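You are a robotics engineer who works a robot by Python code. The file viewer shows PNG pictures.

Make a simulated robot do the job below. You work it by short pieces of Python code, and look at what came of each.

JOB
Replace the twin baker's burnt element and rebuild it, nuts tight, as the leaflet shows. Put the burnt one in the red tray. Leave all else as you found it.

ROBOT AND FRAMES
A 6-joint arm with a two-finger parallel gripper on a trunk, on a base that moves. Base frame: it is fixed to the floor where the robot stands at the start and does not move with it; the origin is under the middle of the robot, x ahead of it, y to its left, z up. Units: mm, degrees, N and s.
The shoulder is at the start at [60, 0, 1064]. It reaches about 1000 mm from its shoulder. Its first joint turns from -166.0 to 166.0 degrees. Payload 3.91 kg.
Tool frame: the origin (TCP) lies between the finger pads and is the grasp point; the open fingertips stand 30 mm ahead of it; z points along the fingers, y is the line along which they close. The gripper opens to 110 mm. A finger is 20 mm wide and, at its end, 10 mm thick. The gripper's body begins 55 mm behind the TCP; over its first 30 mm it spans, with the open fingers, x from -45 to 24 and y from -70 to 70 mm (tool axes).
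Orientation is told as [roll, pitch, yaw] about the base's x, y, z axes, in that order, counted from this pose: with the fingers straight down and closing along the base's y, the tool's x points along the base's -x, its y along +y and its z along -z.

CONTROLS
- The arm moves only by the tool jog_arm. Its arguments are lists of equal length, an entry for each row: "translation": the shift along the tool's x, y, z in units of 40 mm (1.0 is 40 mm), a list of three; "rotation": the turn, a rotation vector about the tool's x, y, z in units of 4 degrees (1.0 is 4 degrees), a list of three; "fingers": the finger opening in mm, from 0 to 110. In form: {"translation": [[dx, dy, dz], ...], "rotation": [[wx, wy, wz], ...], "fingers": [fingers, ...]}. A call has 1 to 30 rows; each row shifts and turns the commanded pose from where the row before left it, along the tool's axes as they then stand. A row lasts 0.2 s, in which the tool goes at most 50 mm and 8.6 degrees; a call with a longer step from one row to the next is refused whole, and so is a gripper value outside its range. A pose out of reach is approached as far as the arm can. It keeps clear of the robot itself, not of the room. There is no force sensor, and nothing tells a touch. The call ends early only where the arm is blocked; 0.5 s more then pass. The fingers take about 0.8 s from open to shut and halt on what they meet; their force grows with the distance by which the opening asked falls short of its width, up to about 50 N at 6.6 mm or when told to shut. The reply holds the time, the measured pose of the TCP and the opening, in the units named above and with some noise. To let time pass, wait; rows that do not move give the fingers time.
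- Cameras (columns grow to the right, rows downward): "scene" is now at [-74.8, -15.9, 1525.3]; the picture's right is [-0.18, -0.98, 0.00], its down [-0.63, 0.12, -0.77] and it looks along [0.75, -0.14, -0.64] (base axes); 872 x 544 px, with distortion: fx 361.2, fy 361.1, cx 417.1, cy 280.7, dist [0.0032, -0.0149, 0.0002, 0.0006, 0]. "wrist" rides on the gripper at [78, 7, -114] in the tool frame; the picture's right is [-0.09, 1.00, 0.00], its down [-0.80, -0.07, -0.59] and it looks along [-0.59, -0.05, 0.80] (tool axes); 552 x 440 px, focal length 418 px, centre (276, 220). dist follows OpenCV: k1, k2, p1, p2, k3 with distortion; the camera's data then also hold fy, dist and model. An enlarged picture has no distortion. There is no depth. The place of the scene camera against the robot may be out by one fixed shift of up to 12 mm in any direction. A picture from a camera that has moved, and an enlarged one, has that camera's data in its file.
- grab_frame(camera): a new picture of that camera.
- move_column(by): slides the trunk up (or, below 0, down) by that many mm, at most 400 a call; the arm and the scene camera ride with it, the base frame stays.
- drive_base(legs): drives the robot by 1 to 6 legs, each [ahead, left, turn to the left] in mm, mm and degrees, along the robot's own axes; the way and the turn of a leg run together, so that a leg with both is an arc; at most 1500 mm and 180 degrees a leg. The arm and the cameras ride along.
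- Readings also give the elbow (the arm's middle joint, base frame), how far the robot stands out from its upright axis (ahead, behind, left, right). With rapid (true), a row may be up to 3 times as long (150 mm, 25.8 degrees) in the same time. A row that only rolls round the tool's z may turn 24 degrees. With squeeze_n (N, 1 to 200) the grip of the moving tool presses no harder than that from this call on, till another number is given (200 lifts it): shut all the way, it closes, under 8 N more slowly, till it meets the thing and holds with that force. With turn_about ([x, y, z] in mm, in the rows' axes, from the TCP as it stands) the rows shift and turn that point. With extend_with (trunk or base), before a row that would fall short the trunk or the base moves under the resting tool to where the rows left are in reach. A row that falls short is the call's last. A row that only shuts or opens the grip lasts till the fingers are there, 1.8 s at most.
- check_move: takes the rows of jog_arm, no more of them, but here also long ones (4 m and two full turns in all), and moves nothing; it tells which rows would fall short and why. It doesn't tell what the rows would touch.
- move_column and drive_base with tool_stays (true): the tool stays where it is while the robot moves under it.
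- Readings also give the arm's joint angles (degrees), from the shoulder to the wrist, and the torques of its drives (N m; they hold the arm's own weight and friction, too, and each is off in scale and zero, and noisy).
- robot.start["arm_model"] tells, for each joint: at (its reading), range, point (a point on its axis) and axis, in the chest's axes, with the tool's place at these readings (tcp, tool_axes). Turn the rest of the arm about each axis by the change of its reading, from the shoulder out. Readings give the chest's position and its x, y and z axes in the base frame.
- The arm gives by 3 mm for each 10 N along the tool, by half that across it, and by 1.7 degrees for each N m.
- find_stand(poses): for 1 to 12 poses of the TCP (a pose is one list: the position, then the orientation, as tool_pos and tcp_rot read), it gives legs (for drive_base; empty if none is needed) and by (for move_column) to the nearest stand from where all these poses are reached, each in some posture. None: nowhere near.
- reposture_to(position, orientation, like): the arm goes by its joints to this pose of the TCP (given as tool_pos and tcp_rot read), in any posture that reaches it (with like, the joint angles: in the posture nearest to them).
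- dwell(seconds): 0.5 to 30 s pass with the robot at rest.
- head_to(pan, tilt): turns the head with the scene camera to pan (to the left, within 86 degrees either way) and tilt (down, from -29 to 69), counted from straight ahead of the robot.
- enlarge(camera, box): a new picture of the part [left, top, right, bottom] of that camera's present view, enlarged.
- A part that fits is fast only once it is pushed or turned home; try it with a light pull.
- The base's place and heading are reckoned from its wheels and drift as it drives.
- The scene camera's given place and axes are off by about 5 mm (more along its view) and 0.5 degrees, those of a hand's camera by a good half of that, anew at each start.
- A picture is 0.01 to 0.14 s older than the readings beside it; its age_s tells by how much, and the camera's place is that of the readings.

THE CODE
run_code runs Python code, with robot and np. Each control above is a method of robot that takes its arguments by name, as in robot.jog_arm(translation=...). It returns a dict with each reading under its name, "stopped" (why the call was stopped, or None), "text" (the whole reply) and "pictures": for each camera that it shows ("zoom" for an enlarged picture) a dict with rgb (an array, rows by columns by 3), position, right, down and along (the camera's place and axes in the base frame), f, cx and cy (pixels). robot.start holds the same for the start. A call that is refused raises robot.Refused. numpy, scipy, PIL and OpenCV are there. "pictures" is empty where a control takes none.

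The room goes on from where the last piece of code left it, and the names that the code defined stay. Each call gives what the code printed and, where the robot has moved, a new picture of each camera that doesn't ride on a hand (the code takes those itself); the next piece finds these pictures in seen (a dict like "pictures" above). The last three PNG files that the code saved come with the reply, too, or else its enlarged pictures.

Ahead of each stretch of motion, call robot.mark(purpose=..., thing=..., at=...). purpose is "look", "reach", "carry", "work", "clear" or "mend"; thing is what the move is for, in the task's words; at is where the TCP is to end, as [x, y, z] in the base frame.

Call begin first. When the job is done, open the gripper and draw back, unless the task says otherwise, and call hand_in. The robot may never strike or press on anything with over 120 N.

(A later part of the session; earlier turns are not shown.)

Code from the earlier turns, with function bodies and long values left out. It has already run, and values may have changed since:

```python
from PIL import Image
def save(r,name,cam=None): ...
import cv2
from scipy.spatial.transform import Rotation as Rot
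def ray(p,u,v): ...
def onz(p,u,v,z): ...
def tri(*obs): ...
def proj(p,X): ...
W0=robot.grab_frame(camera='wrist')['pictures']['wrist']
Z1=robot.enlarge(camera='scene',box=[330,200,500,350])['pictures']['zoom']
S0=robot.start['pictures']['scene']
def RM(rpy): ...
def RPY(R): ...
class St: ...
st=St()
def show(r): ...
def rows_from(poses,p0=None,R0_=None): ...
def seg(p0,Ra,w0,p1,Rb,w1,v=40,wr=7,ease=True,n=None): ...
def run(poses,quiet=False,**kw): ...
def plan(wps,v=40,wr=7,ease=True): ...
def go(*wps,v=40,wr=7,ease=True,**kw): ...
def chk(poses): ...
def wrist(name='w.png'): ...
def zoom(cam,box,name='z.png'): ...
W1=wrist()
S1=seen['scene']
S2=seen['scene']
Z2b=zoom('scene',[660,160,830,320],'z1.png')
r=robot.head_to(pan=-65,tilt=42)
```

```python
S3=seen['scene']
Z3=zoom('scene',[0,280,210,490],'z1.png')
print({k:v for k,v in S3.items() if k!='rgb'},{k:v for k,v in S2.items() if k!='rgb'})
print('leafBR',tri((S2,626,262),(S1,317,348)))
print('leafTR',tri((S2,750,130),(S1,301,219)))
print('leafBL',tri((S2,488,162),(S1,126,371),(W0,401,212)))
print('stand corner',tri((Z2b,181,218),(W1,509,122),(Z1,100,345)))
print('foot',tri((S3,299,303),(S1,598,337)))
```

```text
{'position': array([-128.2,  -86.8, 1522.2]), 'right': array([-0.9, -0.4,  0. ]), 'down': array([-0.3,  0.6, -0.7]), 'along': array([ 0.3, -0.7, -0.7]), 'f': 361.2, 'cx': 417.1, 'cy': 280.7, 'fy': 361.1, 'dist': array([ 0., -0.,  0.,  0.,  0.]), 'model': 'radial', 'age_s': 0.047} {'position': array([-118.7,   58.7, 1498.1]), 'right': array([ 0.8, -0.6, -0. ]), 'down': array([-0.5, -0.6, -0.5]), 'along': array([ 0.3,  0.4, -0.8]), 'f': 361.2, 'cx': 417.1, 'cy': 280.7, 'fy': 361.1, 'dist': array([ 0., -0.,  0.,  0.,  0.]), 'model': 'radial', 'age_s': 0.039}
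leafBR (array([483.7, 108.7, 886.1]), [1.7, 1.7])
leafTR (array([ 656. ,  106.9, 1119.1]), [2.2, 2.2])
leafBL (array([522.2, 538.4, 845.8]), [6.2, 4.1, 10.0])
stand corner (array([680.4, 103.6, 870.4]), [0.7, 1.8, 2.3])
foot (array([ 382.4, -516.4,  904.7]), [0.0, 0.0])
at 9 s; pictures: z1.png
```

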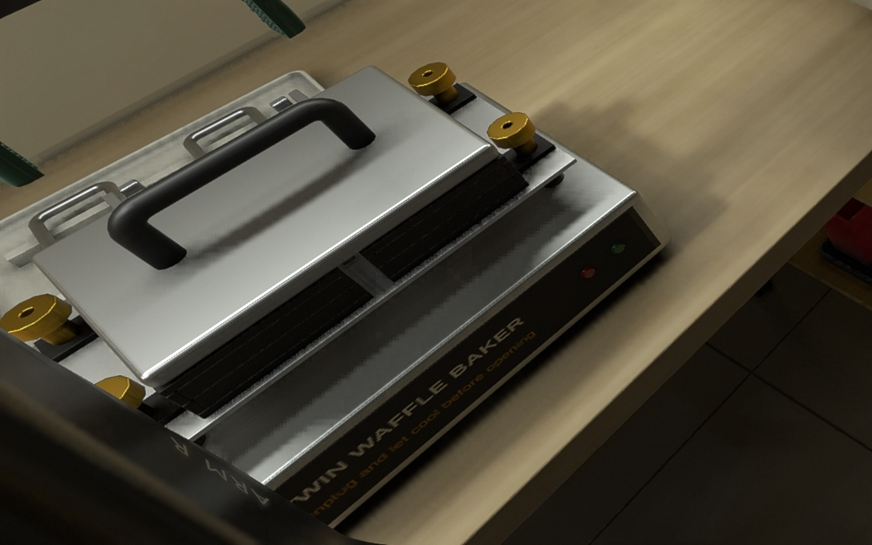

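```python
robot.mark(purpose='reach',thing='twin baker lid',at=[560,-130,1170])
r=robot.drive_base(legs=[[93,-113,25]],tool_stays=True)
print(r['text'])
r=robot.head_to(pan=-30,tilt=42)
show(r)
W2=wrist()
```

```text
clock: 12.9
tool_pos: [559.7, -130.1, 1172.4]
tcp_rot: [0.2, 0.1, 0.1]
width: 110.2
joint angles: [25.2, 12.9, 0.0, 88.1, 0.0, 79.0, -0.3]
joint torques: [-0.6, -12.63, -0.25, -7.51, -0.85, -0.01, 0.0]
elbow: [214.8, -62.3, 1496.3]
trunk travel left (down, up): [-479.0, 61.0]
robot x, y, heading: [113.3, -91.4, 25.2]
stands out: [462.0, 280.0, 280.0, 294.0]
chest position: [113.6, -88.5, 1063.8]
chest axes: [[0.9068, 0.4215, -0.0003], [-0.4215, 0.9068, 0.0005], [0.0005, -0.0003, 1.0]]
head pan, tilt: [-65.0, 42.0]
t 14.3 pos [559.7, -129.9, 1172.4] rot [0.1, 0.1, 0.1] w 110.2 stop None 
  q [25.1, 12.9, 0.0, 88.1, 0.0, 79.0, -0.3] 
  tq [-0.12, -12.42, -0.29, -7.79, -0.76, 0.0, -0.04]
at 14 s; pictures: scene, w.png
```

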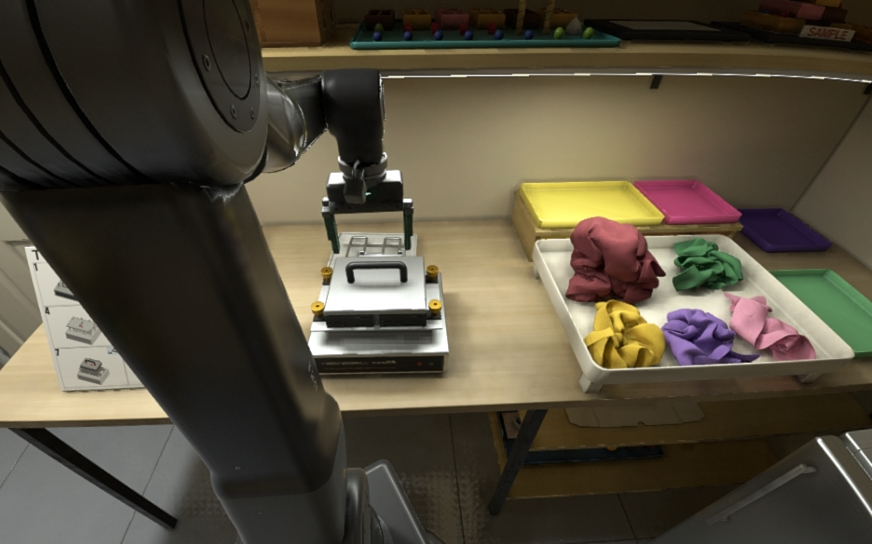

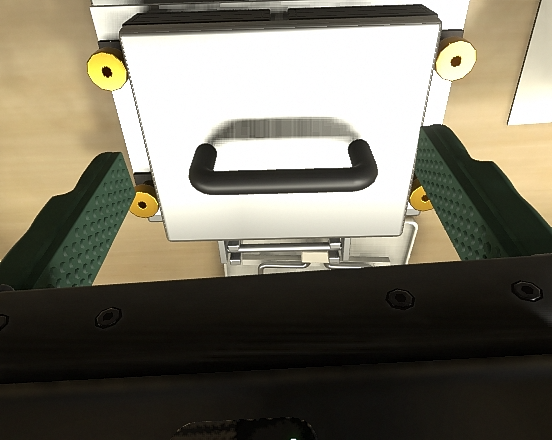

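```python
S4=seen['scene']
def pc(p): print({k:(np.round(v,4).tolist() if isinstance(v,np.ndarray) else v) for k,v in p.items() if k!='rgb'})
ZG=zoom('scene',[300,160,445,260],'z1.png'); pc(ZG)
ZB=zoom('scene',[295,225,460,385],'z2.png'); pc(ZB)
ZT=zoom('scene',[310,222,455,312],'z3.png'); pc(ZT); pc(W2)
```

```text
{'position': [54.7, -168.4, 1522.1], 'right': [-0.0901, -0.9959, -0.0003], 'down': [-0.6668, 0.0605, -0.7427], 'along': [0.7397, -0.0667, -0.6696], 'f': 1967.0, 'cx': 679.2, 'cy': 657.6, 'age_s': 0.035}
{'position': [54.7, -168.4, 1522.1], 'right': [-0.0901, -0.9959, -0.0003], 'down': [-0.6668, 0.0605, -0.7427], 'along': [0.7397, -0.0667, -0.6696], 'f': 1229.7, 'cx': 570.9, 'cy': 189.6, 'age_s': 0.035}
{'position': [54.7, -168.4, 1522.1], 'right': [-0.0901, -0.9959, -0.0003], 'down': [-0.6668, 0.0605, -0.7427], 'along': [0.7397, -0.0667, -0.6696], 'f': 2170.9, 'cx': 644.0, 'cy': 354.7, 'age_s': 0.035}
{'position': [480.4, -123.4, 1284.8], 'right': [0.0861, 0.9963, 0.0011], 'down': [0.8013, -0.0698, 0.5943], 'along': [0.5921, -0.0502, -0.8043], 'f': 417.6, 'cx': 276.0, 'cy': 220.0, 'age_s': 0.018}
at 14 s; pictures: z1.png, z2.png, z3.png
```

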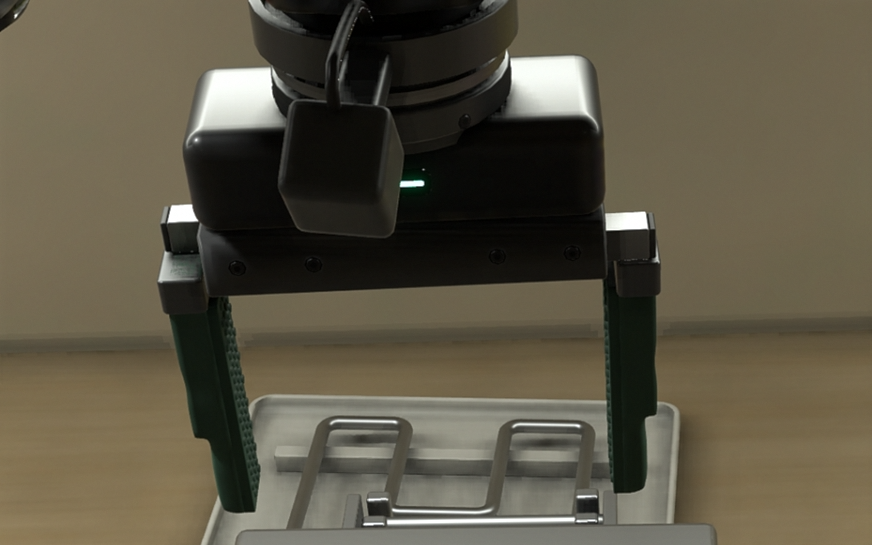

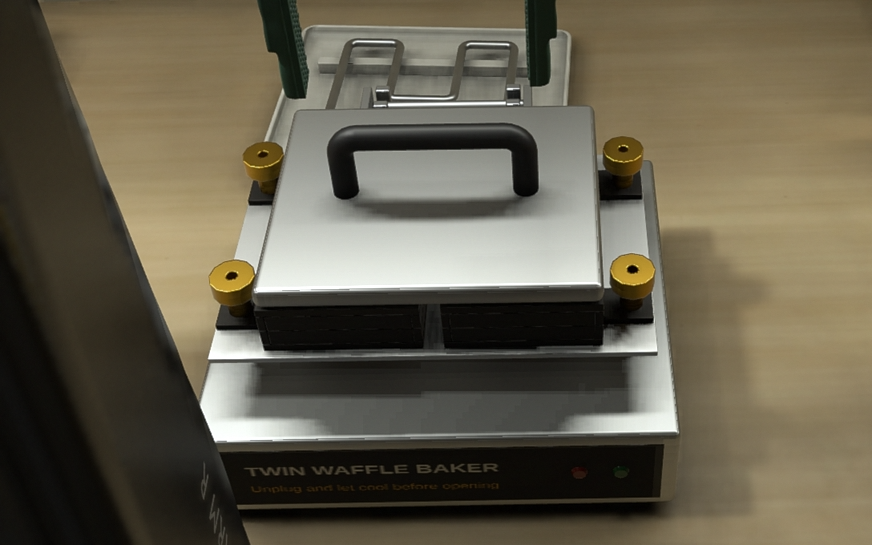

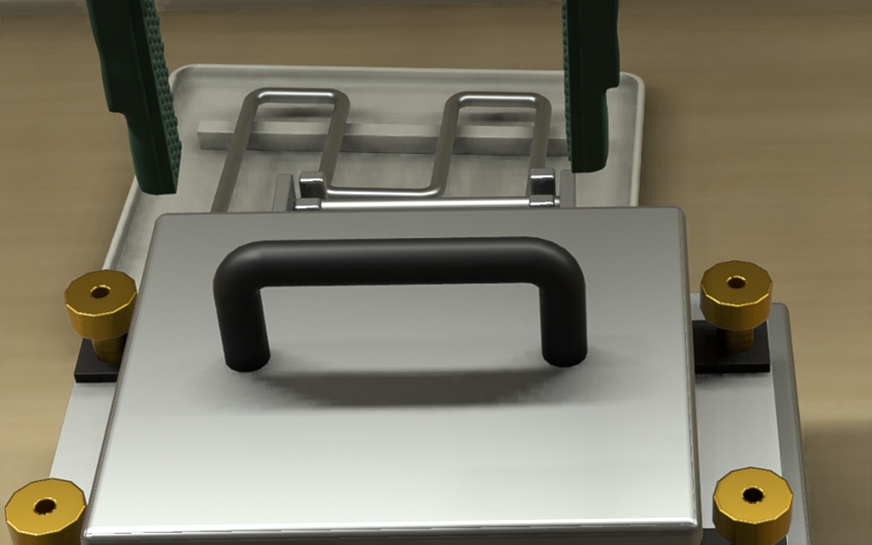

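```python
from PIL import ImageDraw
def tcp(r=None):
    r=r or st.last; return np.array(r['tool_pos'],float),RM(r['tcp_rot'])
def overlay(p,name,pts=(),lines=(),scale=1,crop=None,gain=1.0):
    im=Image.fromarray(np.clip(255*(p['rgb']/255.)**(1/gain),0,255).astype(np.uint8))
    ox=oy=0
    if crop: im=im.crop(crop); ox,oy=crop[:2]
    im=im.resize((int(im.width*scale),int(im.height*scale)),Image.BICUBIC); d=ImageDraw.Draw(im)
    f=lambda X:tuple((proj(p,X)+.5-[ox,oy])*scale-.5)
    for X in pts:
        u,v=f(X); d.line([u-5,v,u+5,v],fill=(255,0,0)); d.line([u,v-5,u,v+5],fill=(255,0,0))
    for L in lines: d.line([f(X) for X in L],fill=(0,255,255))
    im.save(name)
def fingers(P,R,w):
    L=[]
    for s in (1,-1):
        y0=s*w/2;y1=s*(w/2+10)
        L.append([P+R@np.array(q) for q in ((10,y0,-30),(10,y0,30),(-10,y0,30),(-10,y0,-30))])
        L.append([P+R@np.array(q) for q in ((10,y0,30),(10,y1,30),(-10,y1,30),(-10,y0,30))])
    return L
P,R=tcp()
overlay(ZG,'z1.png',lines=fingers(P,R,110),gain=1.8)
overlay(W2,'z2.png',lines=fingers(P,R,110),scale=2,gain=1.5,crop=(0,90,552,330))
for n,a,b in (('FL',(231,275),(455.5,60)),('FR',(633,269),(106.5,71.5)),('BL',(262.5,154),(422,198)),('BR',(623,148),(142.5,205))):
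    print(n,tri((ZB,*a),(W2,*b)))
```

```text
FL (array([ 566.3,  -16.1, 1009. ]), [0.9, 0.9])
FR (array([ 558.9, -248.3,  997. ]), [3.1, 3.1])
BL (array([ 669. ,  -25.6, 1013. ]), [0.4, 0.4])
BR (array([ 671.7, -256. ,  994.3]), [3.9, 3.9])
at 14 s; pictures: z1.png, z2.png
```

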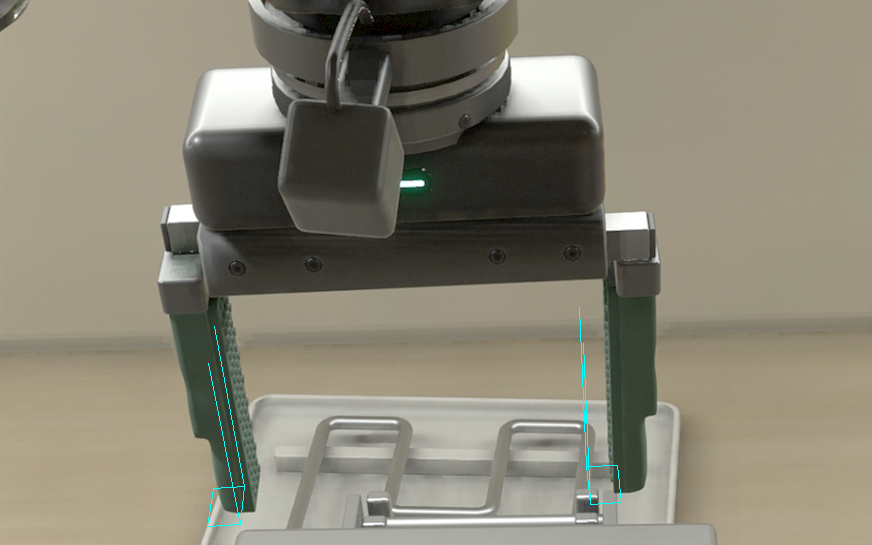

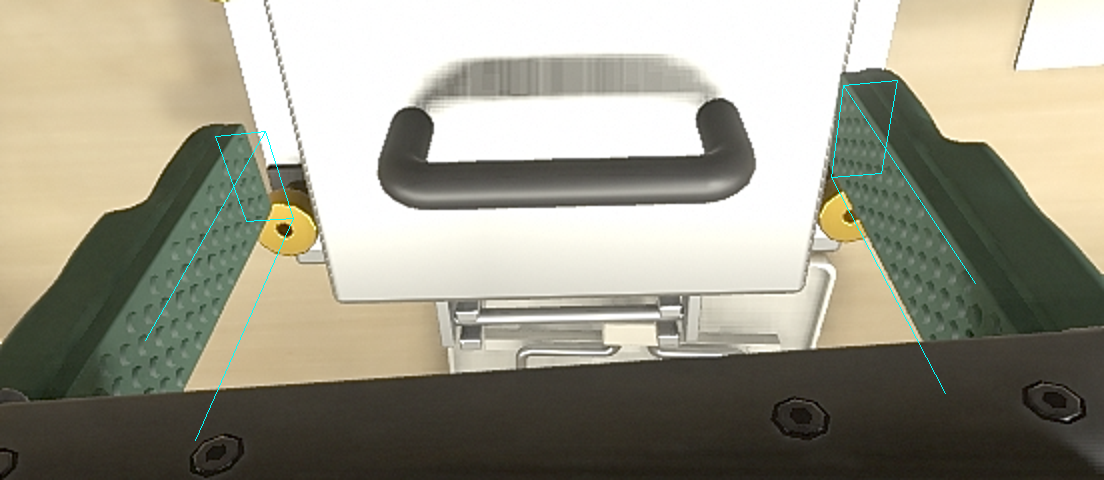

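```python
def blob(p,u,v,r=12,dark=True,frac=.5):
    g=p['rgb'].astype(float)[...,0]
    u0,v0=int(round(u)),int(round(v)); 
    x0,y0=max(u0-r,0),max(v0-r,0); c=g[y0:v0+r+1,x0:u0+r+1]
    yy,xx=np.mgrid[y0:y0+c.shape[0],x0:x0+c.shape[1]]; m=(xx-u)**2+(yy-v)**2<=r*r
    lo,hi=np.percentile(c[m],3),np.percentile(c[m],80)
    th=lo+frac*(hi-lo); b=((c<th)&m).astype(np.uint8)
    n,lab,stt,cen=cv2.connectedComponentsWithStats(b)
    k=1+np.argmin([np.hypot(cen[i][0]+x0-u,cen[i][1]+y0-v)/np.sqrt(stt[i][4]) for i in range(1,n)])
    pts=np.argwhere(lab==k)[:,::-1].astype(np.float32); h=cv2.convexHull(pts); M=cv2.moments(h)
    return M['m10']/M['m00']+x0,M['m01']/M['m00']+y0
def zq(cam,u,v,hw=46):
    W,H=(552,440) if cam=='wrist' else (872,544); hh=hw*H/W
    l=int(np.clip(u-hw,0,W-2*hw));t=int(np.clip(v-hh,0,H-2*hh))
    p=robot.enlarge(camera=cam,box=[l,t,l+int(2*hw),t+int(2*hh)])['pictures']['zoom']; p['cam']=cam; return p
def conv(pa,u,v,pb):
    o,d=ray(pa,u,v); return proj(pb,o+300*d)
OBS=[]
def montage(items,name,half=70,scale=2):
    ims=[]
    for p,u,v in items:
        im=Image.fromarray(p['rgb']).crop((int(u)-half,int(v)-half,int(u)+half,int(v)+half)).resize((2*half*scale,)*2,Image.BICUBIC)
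        d=ImageDraw.Draw(im); a=(u-int(u)+half+.5)*scale;b=(v-int(v)+half+.5)*scale
        d.line([a-6,b,a+6,b],fill=(0,255,255));d.line([a,b-6,a,b+6],fill=(0,255,255)); ims.append(im)
    nc=min(4,len(ims));nr=(len(ims)+nc-1)//nc
    M=Image.new('RGB',(nc*ims[0].width,nr*ims[0].height))
    for i,im in enumerate(ims): M.paste(im,((i%nc)*im.width,(i//nc)*im.height))
    M.save(name)
its=[]
for n,a,b in (('FL',(231,275),(455.5,60)),('FR',(633,269),(106.5,71.5)),('BL',(262.5,154),(422,198)),('BR',(623,148),(142.5,205))):
    z=zq('wrist',*b); u,v=blob(z,*conv(W2,*b,z),r=42 if n[0]=='F' else 30); its.append((z,u,v))
    if n!='BL': OBS.append(('w',z,n,u,v))
    z=zq('scene',*conv(ZB,*a,S4),hw=72); u,v=blob(z,*conv(ZB,*a,z),r=18); its.append((z,u,v)); OBS.append(('s',z,n,u,v))
montage(its,'z1.png',half=60)
ZFL=zq('wrist',115,180);ZFR=zq('wrist',435,150)
st.p=np.array([560,-130,1172.]);
robot.mark(purpose='reach',thing='lid handle',at=[615,-137,1060])
go(((615,-137,1135),(0,0,-94),50))
W3=wrist()
```

```text
t 18.7 pos [614.1, -136.9, 1134.6] rot [-0.2, 0.1, -93.9] w 49.5 stop None 
  q [26.0, 21.9, 0.0, 83.2, 0.0, 75.2, 92.8] 
  tq [-0.32, -16.16, -0.26, -7.58, -0.65, 0.07, -0.01]
at 19 s; pictures: scene, z1.png, w.png
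```

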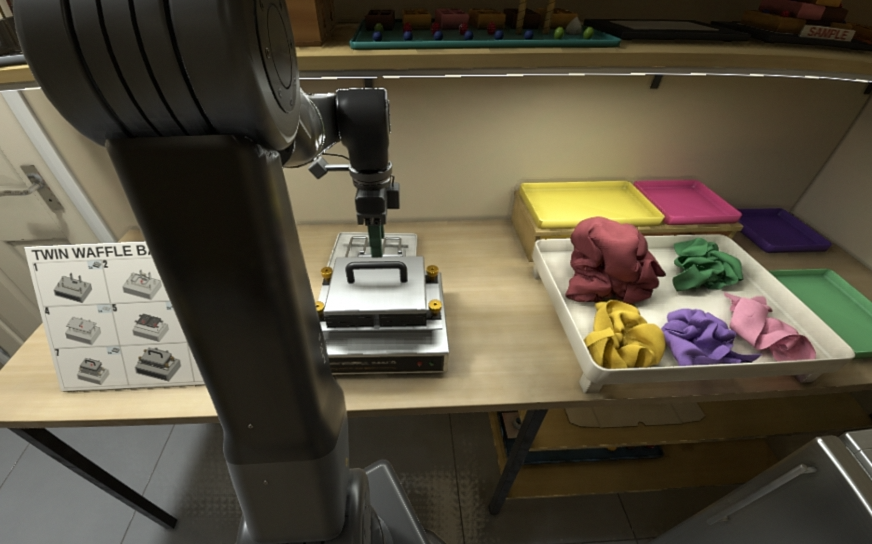

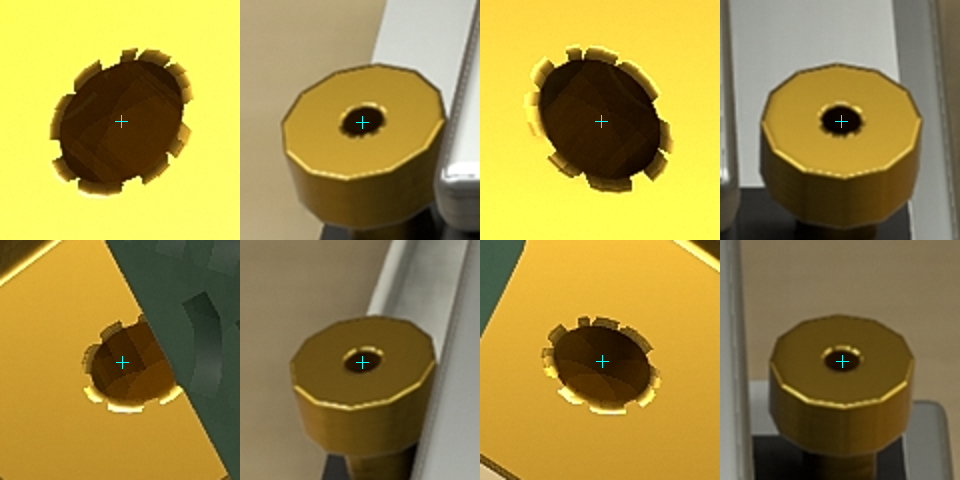

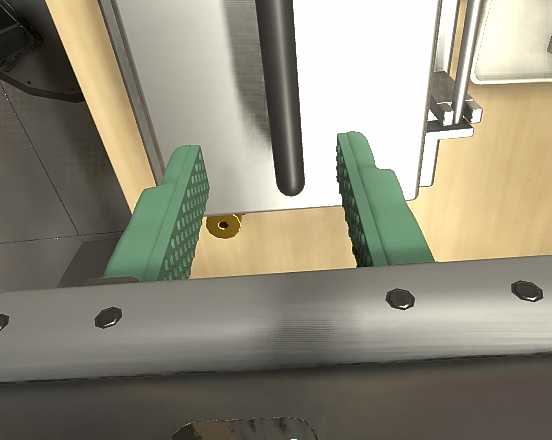

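```python
ZW3a=zoom('wrist',[130,130,270,290],'z1.png'); pc(ZW3a)
ZW3b=zoom('wrist',[290,120,430,280],'z2.png'); pc(ZW3b)
ZW3c=zoom('wrist',[390,50,520,210],'z3.png'); pc(ZW3c)
pc(W3)
```

```text
{'position': [627.5, -59.2, 1248.8], 'right': [0.9878, -0.1561, -0.0061], 'down': [-0.1219, -0.7948, 0.5945], 'along': [-0.0976, -0.5864, -0.8041], 'f': 1148.3, 'cx': 485.0, 'cy': 247.5, 'age_s': 0.036}
{'position': [627.5, -59.2, 1248.8], 'right': [0.9878, -0.1561, -0.0061], 'down': [-0.1219, -0.7948, 0.5945], 'along': [-0.0976, -0.5864, -0.8041], 'f': 1148.3, 'cx': 45.0, 'cy': 275.0, 'age_s': 0.036}
{'position': [627.5, -59.2, 1248.8], 'right': [0.9878, -0.1561, -0.0061], 'down': [-0.1219, -0.7948, 0.5945], 'along': [-0.0976, -0.5864, -0.8041], 'f': 1148.3, 'cx': -207.0, 'cy': 467.5, 'age_s': 0.036}
{'position': [627.5, -59.2, 1248.8], 'right': [0.9878, -0.1561, -0.0061], 'down': [-0.1219, -0.7948, 0.5945], 'along': [-0.0976, -0.5864, -0.8041], 'f': 417.6, 'cx': 276.0, 'cy': 220.0, 'age_s': 0.036}
at 19 s; pictures: z1.png, z2.png, z3.png
```

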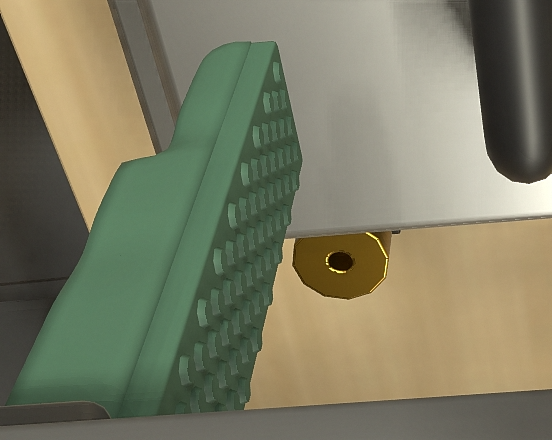

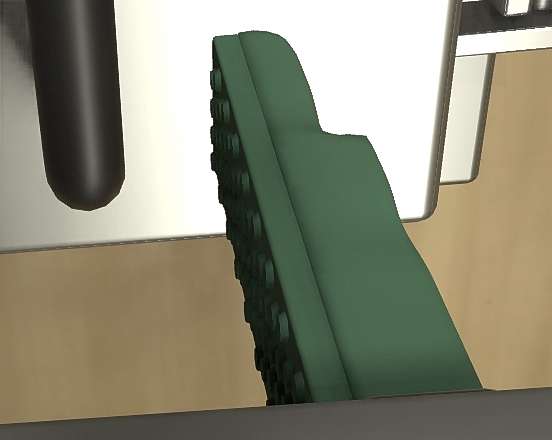

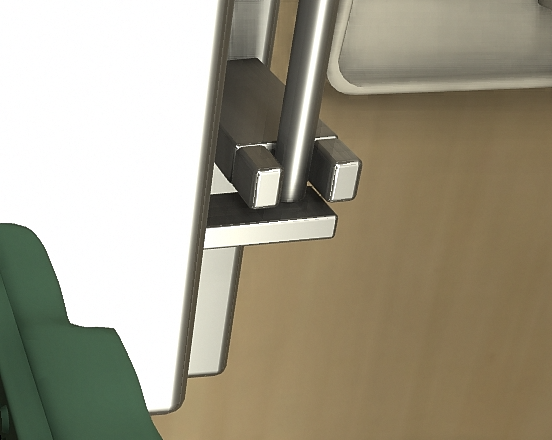

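```python
S5=seen['scene']
ZG5=zoom('scene',[300,180,445,290],'z1.png'); pc(ZG5)
Image.fromarray(ZFL['rgb']).save('z2.png');Image.fromarray(ZFR['rgb']).save('z3.png')
```

```text
{'position': [55.3, -168.6, 1522.1], 'right': [-0.09, -0.9959, -0.0003], 'down': [-0.6671, 0.0605, -0.7425], 'along': [0.7395, -0.0666, -0.6698], 'f': 1788.8, 'cx': 657.2, 'cy': 498.7, 'age_s': 0.02}
at 19 s; pictures: z1.png, z2.png, z3.png
```

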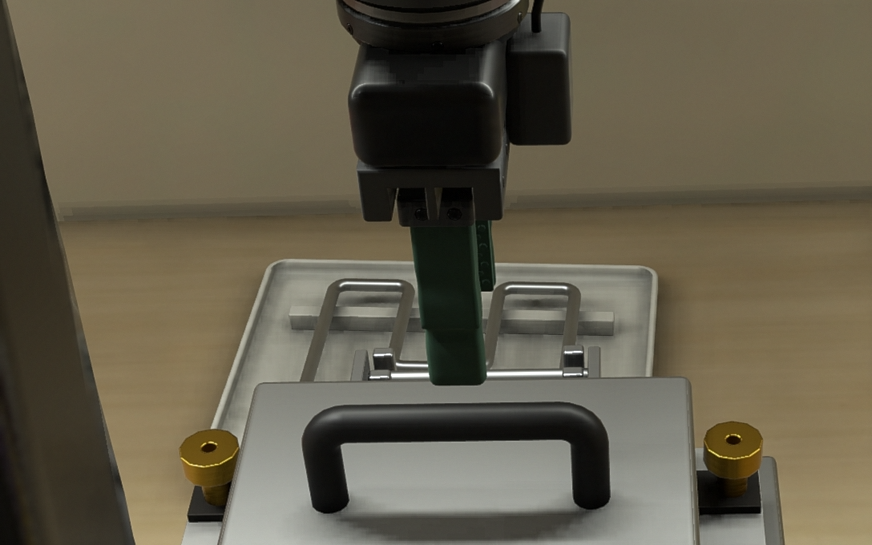

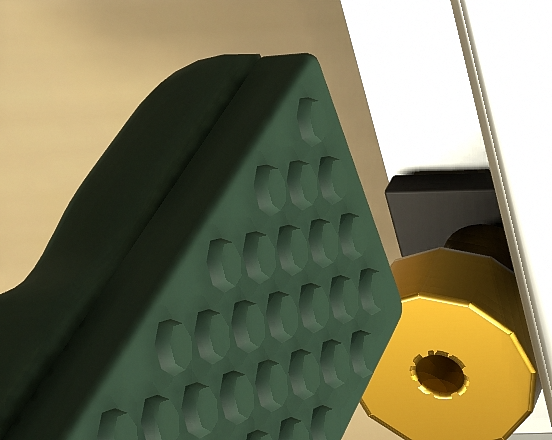

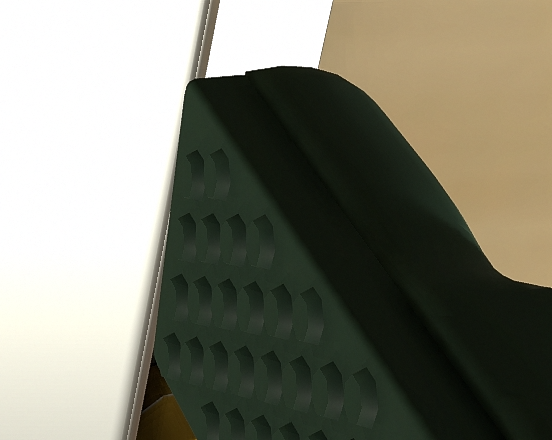

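```python
from scipy.optimize import least_squares
z=zq('wrist',223,225); u,v=blob(z,*conv(ZW3a,340,261,z),r=30); OBS.append(('w',z,'FR',u,v))
# nominal wrist camera in tool frame
def camM(p): return np.array([p['right'],p['down'],p['along']]).T
r_=robot.grab_frame(camera='wrist'); print(list(r_.keys()))
acc=[]
for i in range(8):
    r_=robot.grab_frame(camera='wrist'); p=r_['pictures']['wrist']; 
    if 'tool_pos' in r_:
        P,R=tcp(r_); acc.append((R.T@(p['position']-P),R.T@camM(p),P,p['position']))
print([a[0] for a in acc]); print([a[2] for a in acc])
print(np.round(np.mean([a[1] for a in acc],0),4).tolist())
```

```text
['stopped', 'text', 'taken', 'pictures']
[]
[]
numpy/_core/fromnumeric.py:3860: RuntimeWarning: Mean of empty slice.
  return _methods._mean(a, axis=axis, dtype=dtype,
numpy/_core/_methods.py:144: RuntimeWarning: invalid value encountered in scalar divide
  ret = ret.dtype.type(ret / rcount)
nan
at 19 s; pictures: 062_zoom.png
```

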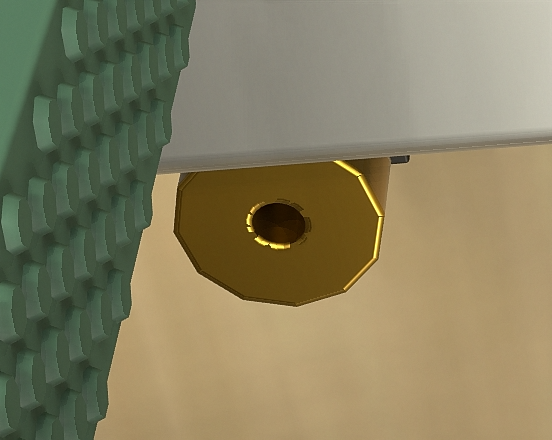

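```python
print(r_['text'],r_['taken'])
for p,P,rpy in ((W0,[264.0,399.9,1173.2],[-0.2,0,0]),(W1,[561.2,-129.8,1170.2],[-0.2,0,0]),(W2,[559.7,-129.9,1172.4],[.1,.1,.1]),(W3,[614.1,-136.9,1134.6],[-.2,.1,-93.9])):
    R=RM(rpy); print(np.round(R.T@(p['position']-P),2).tolist(),np.round((R.T@camM(p)).T,4).tolist())
for i in range(3): pc(robot.grab_frame(camera='wrist')['pictures']['wrist'])
```

```text
taken 
[79.3, 7.0, -114.13] [[-0.087, 0.9962, -0.0021], [-0.8012, -0.0712, -0.5942], [-0.592, -0.05, 0.8043]]
[78.8, 5.69, -116.12] [[-0.0875, 0.9961, -0.0031], [-0.8015, -0.0724, -0.5937], [-0.5916, -0.0494, 0.8048]]
[79.48, 6.83, -112.25] [[-0.0878, 0.9961, 0.0005], [-0.8001, -0.0702, -0.5958], [-0.5934, -0.0526, 0.8032]]
[78.63, 7.69, -114.09] [[-0.0886, 0.9961, 0.0025], [-0.8002, -0.0696, -0.5957], [-0.5931, -0.0547, 0.8033]]
{'position': [627.5, -59.2, 1248.8], 'right': [0.9878, -0.1561, -0.0061], 'down': [-0.1219, -0.7948, 0.5945], 'along': [-0.0976, -0.5864, -0.8041], 'f': 417.6, 'cx': 276.0, 'cy': 220.0, 'age_s': 0.036}
{'position': [627.5, -59.2, 1248.8], 'right': [0.9878, -0.1561, -0.0061], 'down': [-0.1219, -0.7948, 0.5945], 'along': [-0.0976, -0.5864, -0.8041], 'f': 417.6, 'cx': 276.0, 'cy': 220.0, 'age_s': 0.036}
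{'position': [627.5, -59.2, 1248.8], 'right': [0.9878, -0.1561, -0.0061], 'down': [-0.1219, -0.7948, 0.5945], 'along': [-0.0976, -0.5864, -0.8041], 'f': 417.6, 'cx': 276.0, 'cy': 220.0, 'age_s': 0.036}
at 19 s; pictures: none, as the robot has not moved
```

```python
Mw0=np.array([[-0.0877,0.9961,-0.0005],[-0.8007,-0.0708,-0.5949],[-0.5925,-0.0517,0.8039]]).T
U,_,Vt=np.linalg.svd(Mw0);Mw0=U@Vt; tw0=np.array([78.8,6.9,-114.1])
Ms0=camM(S4);U,_,Vt=np.linalg.svd(Ms0);Ms0=U@Vt; ts0=np.array([55.,-168.5,1522.1])
CAL=np.zeros(12)
def cal(p,c=None):
    c=CAL if c is None else c; q=dict(p)
    if p['cam']=='wrist':
        M=p['R']@Mw0@Rot.from_rotvec(np.radians(c[3:6])).as_matrix(); q['position']=p['P']+p['R']@(tw0+c[:3])
    else:
        M=Ms0@Rot.from_rotvec(np.radians(c[9:12])).as_matrix(); q['position']=ts0+c[6:9]
    q['right'],q['down'],q['along']=M.T; return q
def tag(p,cam,P=None,R=None):
    p['cam']=cam
    if P is None: P,R=tcp()
    p['P'],p['R']=np.array(P,float),R; return p
P2,R2=np.array([559.7,-130,1172.4]),RM([.15,.1,.1]); P3,R3=tcp()
for o in OBS[:-1]: tag(o[1],o[1]['cam'],P2,R2)
tag(OBS[-1][1],'wrist',P3,R3)
for p in (ZFL,ZFR,W2): tag(p,'wrist',P2,R2)
for p in (ZW3a,ZW3b,ZW3c,W3): tag(p,'wrist',P3,R3)
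for p in (ZG,ZB,ZT,S4): tag(p,'scene',P2,R2)
for p in (ZG5,S5): tag(p,'scene',P3,R3)
# tool-fixed observations: (pic, function of params -> tool point, u, v, sigma px)
TOBS=[]
def pad(sx,sy,w): return lambda t:np.array([sx*t[0],sy*(w/2+t[1]),t[2]])
TOBS+=[(ZFL,pad(1,-1,110.2),317,52,3),(ZFL,pad(-1,-1,110.2),403,311,4),(ZFR,pad(1,1,110.2),187,80,3),(ZFR,pad(-1,1,110.2),152,352,6),
       (ZW3a,pad(1,-1,49.5),275.5,41,1.5),(ZW3a,pad(-1,-1,49.5),302,168,3),(ZW3b,pad(1,1,49.5),213,36.5,1.5),
       (ZG,pad(1,1,110.2),255,512,3),(ZG,pad(1,-1,110.2),612,493,3),(ZG5,lambda t:np.array([0,-24.75-7,30.]),457,385,4)]
def scr(k,s): return lambda t:np.array([t[3],s*t[5+k],t[4]])
TOBS+=[(ZG,scr(1,1),237,268,1),(ZG,scr(0,1),313.5,264.5,1),(ZG,scr(0,-1),497,256,1),(ZG,scr(1,-1),572.5,253,1)]
TOBS+=[(W3,scr(0,-1),108,317.5,.7),(W3,scr(0,1),400.3,299,.7),(W3,scr(1,1),527.3,291,.7)]
LOBS=[(ZW3a,-1,49.5,(168,405)),(ZW3b,1,49.5,(311,398)),(ZFL,-1,110.2,(68,436)),(ZFR,1,110.2,(432,436))]
T0=np.array([9.7,1.0,29.7,24,-62,28,50.]); TS=np.array([.4,.5,.4,3,10,10,10.])
PTS={'FL':np.array([566,-16,1005.]),'FR':np.array([559,-248,1005.]),'BL':np.array([669,-25,1005.]),'BR':np.array([670,-256,1005.])}
def ba(verbose=True,same_z=(('FL','FR','BL','BR'),),extra=None):
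    global CAL,TP
    names=sorted({o[2] for o in OBS})
    def f(x,dbg=False):
        c=x[:12];t=x[12:19];X={n:x[19+3*i:22+3*i] for i,n in enumerate(names)};res=[];cc={}
        def C(p):
            if id(p) not in cc: cc[id(p)]=cal(p,c)
            return cc[id(p)]
        for k,p,n,u,v in OBS:
            q=C(p);dep=(X[n]-q['position'])@q['along'];e=(proj(q,X[n])-[u,v])*dep/p['f'];res+=list(e/(.35 if k=='w' else .5))
            if dbg: print(k,n,np.round(e,2).tolist(),end='; ')
        for p,fn,u,v,s in TOBS:
            e=proj(C(p),p['P']+p['R']@fn(t))-[u,v];res+=list(e/s)
            if dbg: print(np.round(e,1).tolist(),end=' ')
        for p,sy,w,uv in LOBS:
            q=C(p);a=proj(q,p['P']+p['R']@pad(1,sy,w)(t));b=proj(q,p['P']+p['R']@(pad(1,sy,w)(t)-[0,0,40]));d=(b-a)/np.linalg.norm(b-a)
            e=d[0]*(uv[1]-a[1])-d[1]*(uv[0]-a[0]);res.append(e/6)
            if dbg: print('L',round(e,1),end=' ')
        res+=list(c/np.array([3,3,3,.35,.35,.35,9,9,9,.5,.5,.5]));res+=list((t-T0)/TS)
        for g in same_z:
            zs=np.array([X[n][2] for n in g if n in X]);res+=list((zs-zs.mean())/.3)
        if extra: res+=list(extra(X))
        return np.array(res)
    x0=np.r_[CAL,T0,np.concatenate([PTS[n] for n in names])]
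    s=least_squares(f,x0,loss='soft_l1',f_scale=2.); CAL=s.x[:12].copy();TP=s.x[12:19]
    sd=np.sqrt(np.diag(np.linalg.inv(s.jac.T@s.jac)))
    for i,n in enumerate(names): PTS[n]=s.x[19+3*i:22+3*i].copy()
    if verbose: f(s.x,True)
    print('\nCAL',np.round(CAL,2).tolist(),'\n sd',np.round(sd[:12],2).tolist(),'\nT',np.round(TP,2).tolist(),'cost',round(s.cost,1))
    for i,n in enumerate(names): print(n,PTS[n],sd[19+3*i:22+3*i])
ba()
```

```text
w FL [-0.03, 0.04]; s FL [-0.07, 0.12]; w FR [0.18, -0.37]; s FR [-0.23, -0.06]; s BL [-0.0, 0.0]; w BR [-0.0, -0.04]; s BR [-0.0, -0.1]; w FR [0.31, 0.35]; [-3.5, 0.8] [0.4, 0.1] [-0.6, -0.3] [0.5, 6.2] [0.3, 0.0] [0.4, -6.2] [-0.6, -0.1] [-0.1, 0.9] [2.8, 1.0] [1.8, 0.7] [0.2, -0.1] [-0.1, -0.0] [0.1, 0.2] [-0.3, -0.2] [0.3, 0.1] [0.2, -0.0] [0.1, -0.2] L -7.7 L 1.4 L 2.0 L -6.0 
CAL [-0.7, 2.17, 0.71, -0.15, -0.07, 0.23, 1.32, -0.48, -3.4, -0.05, -0.65, -0.14] 
 sd [0.57, 0.18, 0.81, 0.17, 0.08, 0.08, 3.18, 1.56, 2.85, 0.24, 0.14, 0.13] 
T [9.81, 0.95, 29.7, 23.95, -65.13, 25.15, 45.87] cost 8.7
BL [683.8 -13.6 997.3] [1.4 1.  1.4]
BR [ 668.7 -249.2  997.3] [0.8 0.7 1.4]
FL [573.8  -6.9 997.3] [0.5 0.8 1.4]
FR [ 559.1 -242.3  997.3] [0.4 0.6 1.3]
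at 19 s; pictures: none, as the robot has not moved
```

```python
def setframe():
    global BC,BY,RB
    N=np.array([PTS[n] for n in('FL','FR','BL','BR')]);BC=N.mean(0)*[1,1,0]
    dy=(N[0]-N[1]+N[2]-N[3]);dx=(N[2]-N[0]+N[3]-N[1])
    BY=np.degrees((np.arctan2(-dy[0],dy[1])*4+np.arctan2(dx[1],dx[0]))/5);RB=Rot.from_euler('z',BY,degrees=True).as_matrix()
setframe();print(BC,BY)
def B(a,b,z): return BC+RB@np.array([a,b,z],float)
def iB(X): return RB.T@(np.array(X,float)-BC)
def onB(p,u,v,axis,val):
    o,d=ray(cal(p),u,v);o=iB(o);d=RB.T@d;k='abz'.index(axis);return o+d*(val-o[k])/d[k]
def triB(*obs):
    x,e=tri(*[(cal(p),u,v) for p,u,v in obs]);return iB(x),e
print('handle axis mid',triB((ZT,398,262),(W2,284,180.5)))
print('handle top/bot in scene at a=0',onB(ZT,398,238,'a',0),onB(ZT,398,286,'a',0))
print('handle feet',onB(ZT,246,355,'a',0),onB(ZT,565,351,'a',0))
print('W3 handle',onB(W3,274.5,0,'z',1035),onB(W3,290,180,'z',1035))
print('lid BR',triB((ZT,683,210),(W2,168,238),(ZW3c,177,407)))
print('lid BL',triB((ZT,160,216),(W2,402,233)))
print('lid FR',triB((ZB,600,288),(W2,123,35)))
print('lid FL',triB((ZB,255,292),(W2,440,23)))
print('fork rear prong',triB((ZT,542,174),(ZW3c,346,182)))
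tag(Z2b,'x');
print('stand corner',tri((cal(W2),508,125),(Z1,100,345)))
print('base FR bottom',[onB(ZB,672,506,'z',z) for z in (865,875,885)])
print('base FR top',[onB(ZB,677,432,'z',z) for z in (925,935,945)])
print('base BR top',triB((ZT,788,305),(ZW3c,222,372)))
print('shield FR',[onB(ZB,657,351,'z',z) for z in (955,960,965)],[onB(ZB,208,357,'z',z) for z in (955,960,965)])
print('tray corner',[onB(ZW3c,340,88,'z',z) for z in (870,880,890)],[onB(ZT,640,75,'z',z) for z in (870,880,890)])
print('table edge',[ (onB(W3,46,0,'z',z),onB(W3,130,220,'z',z),onB(S5,400,406,'z',z)) for z in (860,870,880)])
```

```text
[ 621.4 -128.     0. ] -3.606504983149083
handle axis mid (array([   0.1,   -0.3, 1055.1]), [0.6, 0.6])
handle top/bot in scene at a=0 [   0.    -1.8 1065.6] [   0.    -0.1 1044.8]
handle feet [   0.    55.1 1014.6] [   0.   -55.5 1014.1]
W3 handle [  -1.1   35.8 1035. ] [  -1.3  -60.2 1035. ]
lid BR (array([  82.7,  -98.9, 1009.2]), [0.9, 0.8, 0.5])
lid BL (array([  75.9,   96.3, 1016.8]), [0.5, 0.5])
lid FR (array([ -80.,  -98., 1008.]), [0.2, 0.2])
lid FL (array([ -82.3,   96.7, 1012.2]), [0.1, 0.1])
fork rear prong (array([ 116.4,  -45.1, 1002.6]), [0.0, 0.0])
stand corner (array([684.2, 105.9, 868.8]), [4.5, 4.5])
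base FR bottom [array([-130.2, -142.2,  865. ]), array([-136.8, -141.2,  875. ]), array([-143.4, -140.2,  885. ])]
base FR top [array([-119.1, -143.1,  925. ]), array([-126.6, -142. ,  935. ]), array([-134. , -140.9,  945. ])]
base BR top (array([ 124.1, -144.4,  925.9]), [0.5, 0.5])
shield FR [array([ -82.1, -132.6,  955. ]), array([ -86.4, -132.1,  960. ]), array([ -90.6, -131.6,  965. ])] [array([-80.8, 135. , 955. ]), array([-85.1, 133.1, 960. ]), array([-89.3, 131.2, 965. ])]
tray corner [array([169.6, -73.1, 870. ]), array([165.2, -69.3, 880. ]), array([160.8, -65.6, 890. ])] [array([374. , -86.5, 870. ]), array([359.6, -86.3, 880. ]), array([345.2, -86.1, 890. ])]
table edge [(array([-193.9,   27.3,  860. ]), array([-193.6, -201.9,  860. ]), array([-198.8,  -45. ,  860. ])), (array([-188.8,   28.4,  870. ]), array([-188.5, -194.9,  870. ]), array([-204.3,  -45.5,  870. ])), (array([-183.7,   29.4,  880. ]), array([-183.5, -187.9,  880. ]), array([-209.8,  -45.9,  880. ]))]
at 19 s; pictures: none, as the robot has not moved
```

```python
def ortho(p,z,ar,br,res=1.0,name=None,grid=50,gain=1.0,marks=(),lines=()):
    q=cal(p); a=np.arange(ar[1],ar[0],-res); b=np.arange(br[1],br[0],-res); A,Bb=np.meshgrid(a,b,indexing='ij')
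    X=BC+np.stack([A,Bb,np.full_like(A,z)],-1)@RB.T; Q=X-q['position']
    x,y,zz=Q@q['right'],Q@q['down'],Q@q['along']; x=x/zz;y=y/zz
    if q.get('dist') is not None:
        k1,k2,p1,p2,k3=q['dist'];r2=x*x+y*y;s=1+k1*r2+k2*r2*r2
        x,y=x*s+2*p1*x*y+p2*(r2+2*x*x),y*s+p1*(r2+2*y*y)+2*p2*x*y
    im=cv2.remap(p['rgb'],(q['cx']+q['f']*x).astype(np.float32),(q['cy']+q.get('fy',q['f'])*y).astype(np.float32),cv2.INTER_CUBIC)
    im=np.clip(255*(im/255.)**(1/gain),0,255).astype(np.uint8)
    if name:
        I=Image.fromarray(im);d=ImageDraw.Draw(I,'RGBA');g=lambda aa,bb:((br[1]-bb)/res,(ar[1]-aa)/res)
        if grid:
            for aa in np.arange(np.ceil(ar[0]/grid)*grid,ar[1],grid): d.line([g(aa,br[1]),g(aa,br[0])],fill=(0,255,255,70));d.text((2,g(aa,0)[1]),'%g'%aa,fill=(255,0,0))
            for bb in np.arange(np.ceil(br[0]/grid)*grid,br[1],grid): d.line([g(ar[0],bb),g(ar[1],bb)],fill=(0,255,255,70));d.text((g(0,bb)[0]+2,2),'%g'%bb,fill=(255,0,0))
        for m in marks:
            u,v=g(*m[:2]);d.line([u-6,v,u+6,v],fill=(255,0,0,255));d.line([u,v-6,u,v+6],fill=(255,0,0,255))
        for L in lines: d.line([g(*m[:2]) for m in L],fill=(255,0,255,255))
        I.save(name)
    return im
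ZR=tag(zoom('scene',[400,190,660,420],'z1.png'),'scene')
ortho(S4,858,(-260,560),(-560,360),name='z2.png',gain=1.3)
for z in (900,915,930): print(z,onB(S5,585,368,'z',z),onB(S5,534,243,'z',z))
```

```text
900 [-146. -417.  900.] [ 277.7 -423.6  900. ]
915 [-156.  -408.8  915. ] [ 257.3 -415.2  915. ]
930 [-166.1 -400.5  930. ] [ 237.  -406.7  930. ]
at 19 s; pictures: z1.png, z2.png
```

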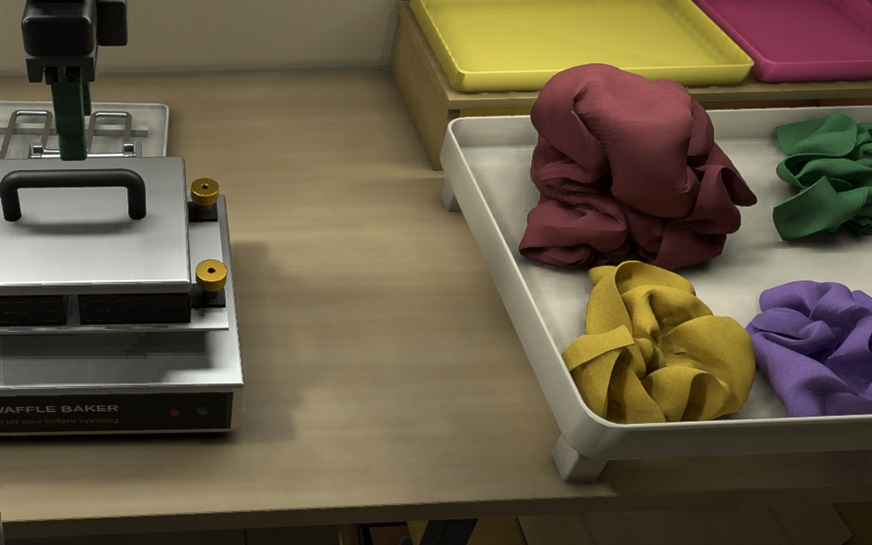

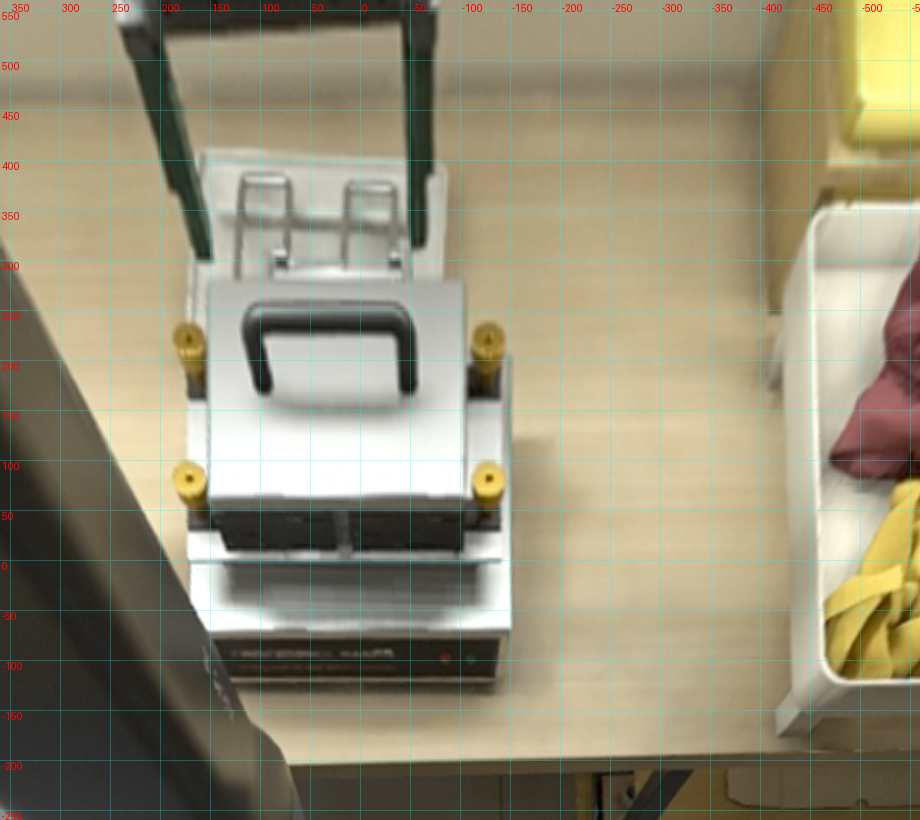

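```python
def cal2(p):
    q=dict(p);M=camM(p)@Rot.from_rotvec(np.radians(CAL[9:12])).as_matrix();q['position']=p['position']+CAL[6:9];q['right'],q['down'],q['along']=M.T;return q
ims=[]
for p,c in ((S0,(370,20,670,100)),(S4,(340,20,680,100)),(S3,(0,0,340,110))):
    im=Image.fromarray(np.clip(255*(p['rgb']/255.)**.6,0,255).astype(np.uint8)).crop(c);ims.append(im.resize((im.width*3,im.height*3),Image.BICUBIC))
M=Image.new('RGB',(1020,810));y=0
for im in ims: M.paste(im,(0,y));y+=im.height
M.save('z1.png')
print('leaf TL',tri((cal2(S1),94.5,237),(cal(S5),25,247.5)))
print('leaf BL',tri((cal2(S1),126,371),(cal(S5),62,390)))
print('leaf TR',tri((cal2(S1),301,219),(cal2(S2),750,130)))
print('leaf BR',tri((cal2(S1),317,348),(cal2(S2),626,262)))
print('stand',tri((cal(W2),508,125),(cal2(Z1),100,345),(cal2(Z2b),181,218)))
```

```text
leaf TL (array([ 651. ,  527.7, 1121.8]), [0.9, 0.9])
leaf BL (array([507.8, 534.8, 863.5]), [0.2, 0.2])
leaf TR (array([ 668.7,  117.1, 1106.4]), [1.0, 1.0])
leaf BR (array([494.2, 118.8, 867.9]), [1.1, 1.1])
stand (array([692.5, 115.6, 853.9]), [3.1, 0.7, 3.6])
at 19 s; pictures: z1.png
```

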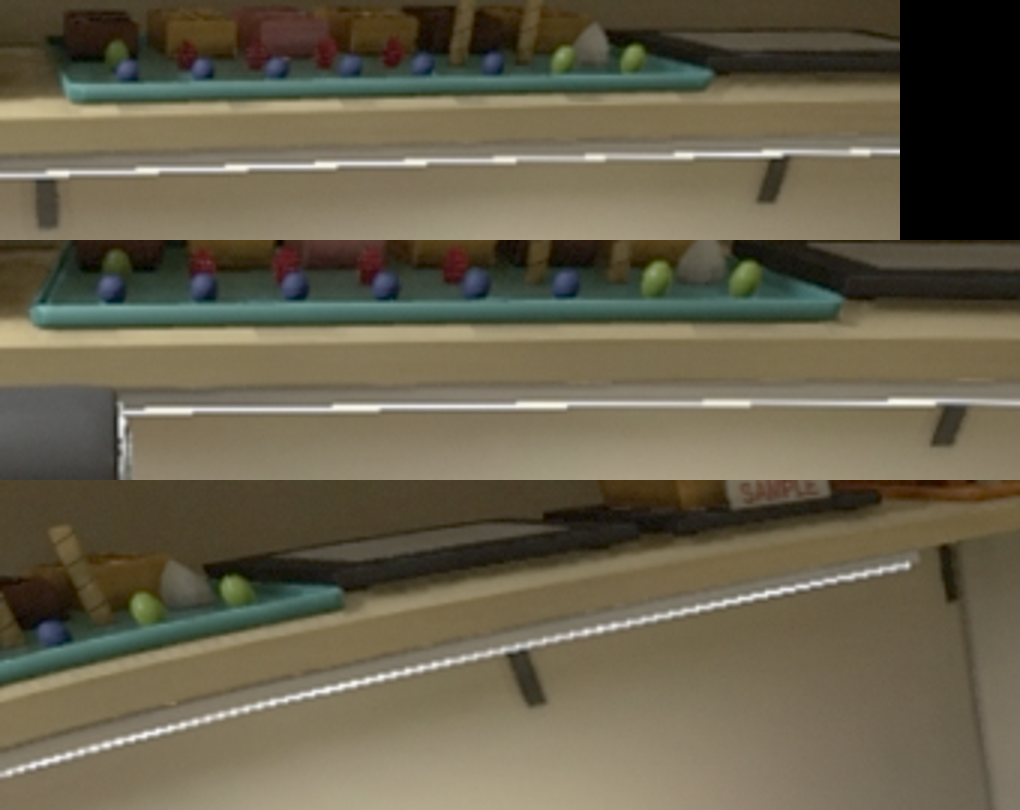

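```python
f0=lambda u,v:(370+u/3,20+v/3); f4=lambda u,v:(340+u/3,20+(v-240)/3); f3=lambda u,v:(u/3,(v-480)/3)
print(tri((cal2(S0),*f0(633,59)),(cal(S4),*f4(745,279)),(cal2(S3),*f3(236,590))))
print(tri((cal2(S0),*f0(493,63)),(cal(S4),*f4(566,283)),(cal2(S3),*f3(52,633))))
print(tri((cal2(S0),*f0(127,70)),(cal(S4),*f4(112,288))))
for x in (760,780,800,820,840): 
    o,d=ray(cal(S4),*f4(200,386)); o2,d2=ray(cal(S4),*f4(200,343));o3,d3=ray(cal(S4),*f4(200,413));print(o+d*(x-o[0])/d[0],o2+d2*(x-o2[0])/d2[0],o3+d3*(x-o3[0])/d3[0])
print('wrist top',[ (lambda o,d:o+d*(575-o[0])/d[0])(*ray(cal(S5),362,89))],st.last['tool_pos'])
```

```text
(array([ 784. , -527. , 1418.5]), [1.2, 1.5, 2.6])
(array([ 789. , -422.2, 1416.9]), [0.9, 1.3, 2.1])
(array([ 802. , -159.4, 1416.4]), [0.2, 0.2])
[ 760.  -206.5 1373.7] [ 760.  -207.  1395.1] [ 760.  -206.1 1359.9]
[ 780.  -207.5 1369.6] [ 780.  -208.1 1391.5] [ 780.  -207.2 1355.4]
[ 800.  -208.6 1365.5] [ 800.  -209.1 1388. ] [ 800.  -208.2 1350.8]
[ 820.  -209.7 1361.4] [ 820.  -210.2 1384.5] [ 820.  -209.3 1346.3]
[ 840.  -210.7 1357.3] [ 840.  -211.3 1381. ] [ 840.  -210.3 1341.8]
wrist top [array([ 575. , -138. , 1389.9])] [614.1, -136.9, 1134.6]
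at 19 s; pictures: none, as the robot has not moved
```

```python
def Y(a): return RM([0,0,BY+a])
def grip(w,n=1,**kw):
    return run([(st.p.copy(),st.R.copy(),w)]*n,**kw)
def where(r=None):
    P,R=tcp(r); e=Rot.from_matrix(R@st.R.T).as_rotvec()
    print('  B',iB(P),'cmd',iB(st.p),'dev',iB(P)-iB(st.p),'rot dev',np.round(np.degrees(e),2).tolist(),'w',(r or st.last)['width'])
def wr(name='w.png'): return tag(wrist(name),'wrist')
def zw(box,name='z.png'): return tag(zoom('wrist',box,name),'wrist')
def zs(box,name='z.png'): return tag(zoom('scene',box,name),'scene')
robot.mark(purpose='reach',thing='lid handle',at=B(0,0,1060).tolist())
go((B(0,0,1060),Y(-90),44),v=25);where()
W4=wr('w0.png')
grip(0);where()
W5=wr('w1.png');ZL0=zs([305,215,450,345],'z1.png')
```

```text
t 20.9 pos [621.3, -128.8, 1058.9] rot [0.0, -0.1, -93.5] w 43.8 stop None 
  q [24.9, 27.1, 0.0, 89.5, 0.0, 63.3, 93.5] 
  tq [0.05, -16.5, -0.21, -6.48, -0.62, -0.07, -0.08]
  B [  -0.    -0.8 1058.9] cmd [   0.    0. 1060.] dev [-0.  -0.8 -1.1] rot dev [-0.1, 0.01, 0.11] w 43.8
t 21.7 pos [621.8, -129.0, 1059.3] rot [0.0, -0.1, -93.5] w 15.7 stop None 
  q [25.0, 27.1, 0.0, 89.4, 0.0, 63.4, 93.5] 
  tq [0.13, -17.2, -0.3, -6.13, -0.69, 0.31, -0.05]
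  B [   0.5   -1.  1059.3] cmd [   0.    0. 1060.] dev [ 0.5 -1.  -0.7] rot dev [-0.1, 0.01, 0.11] w 15.7
at 22 s; pictures: scene, w0.png, w1.png, z1.png
```

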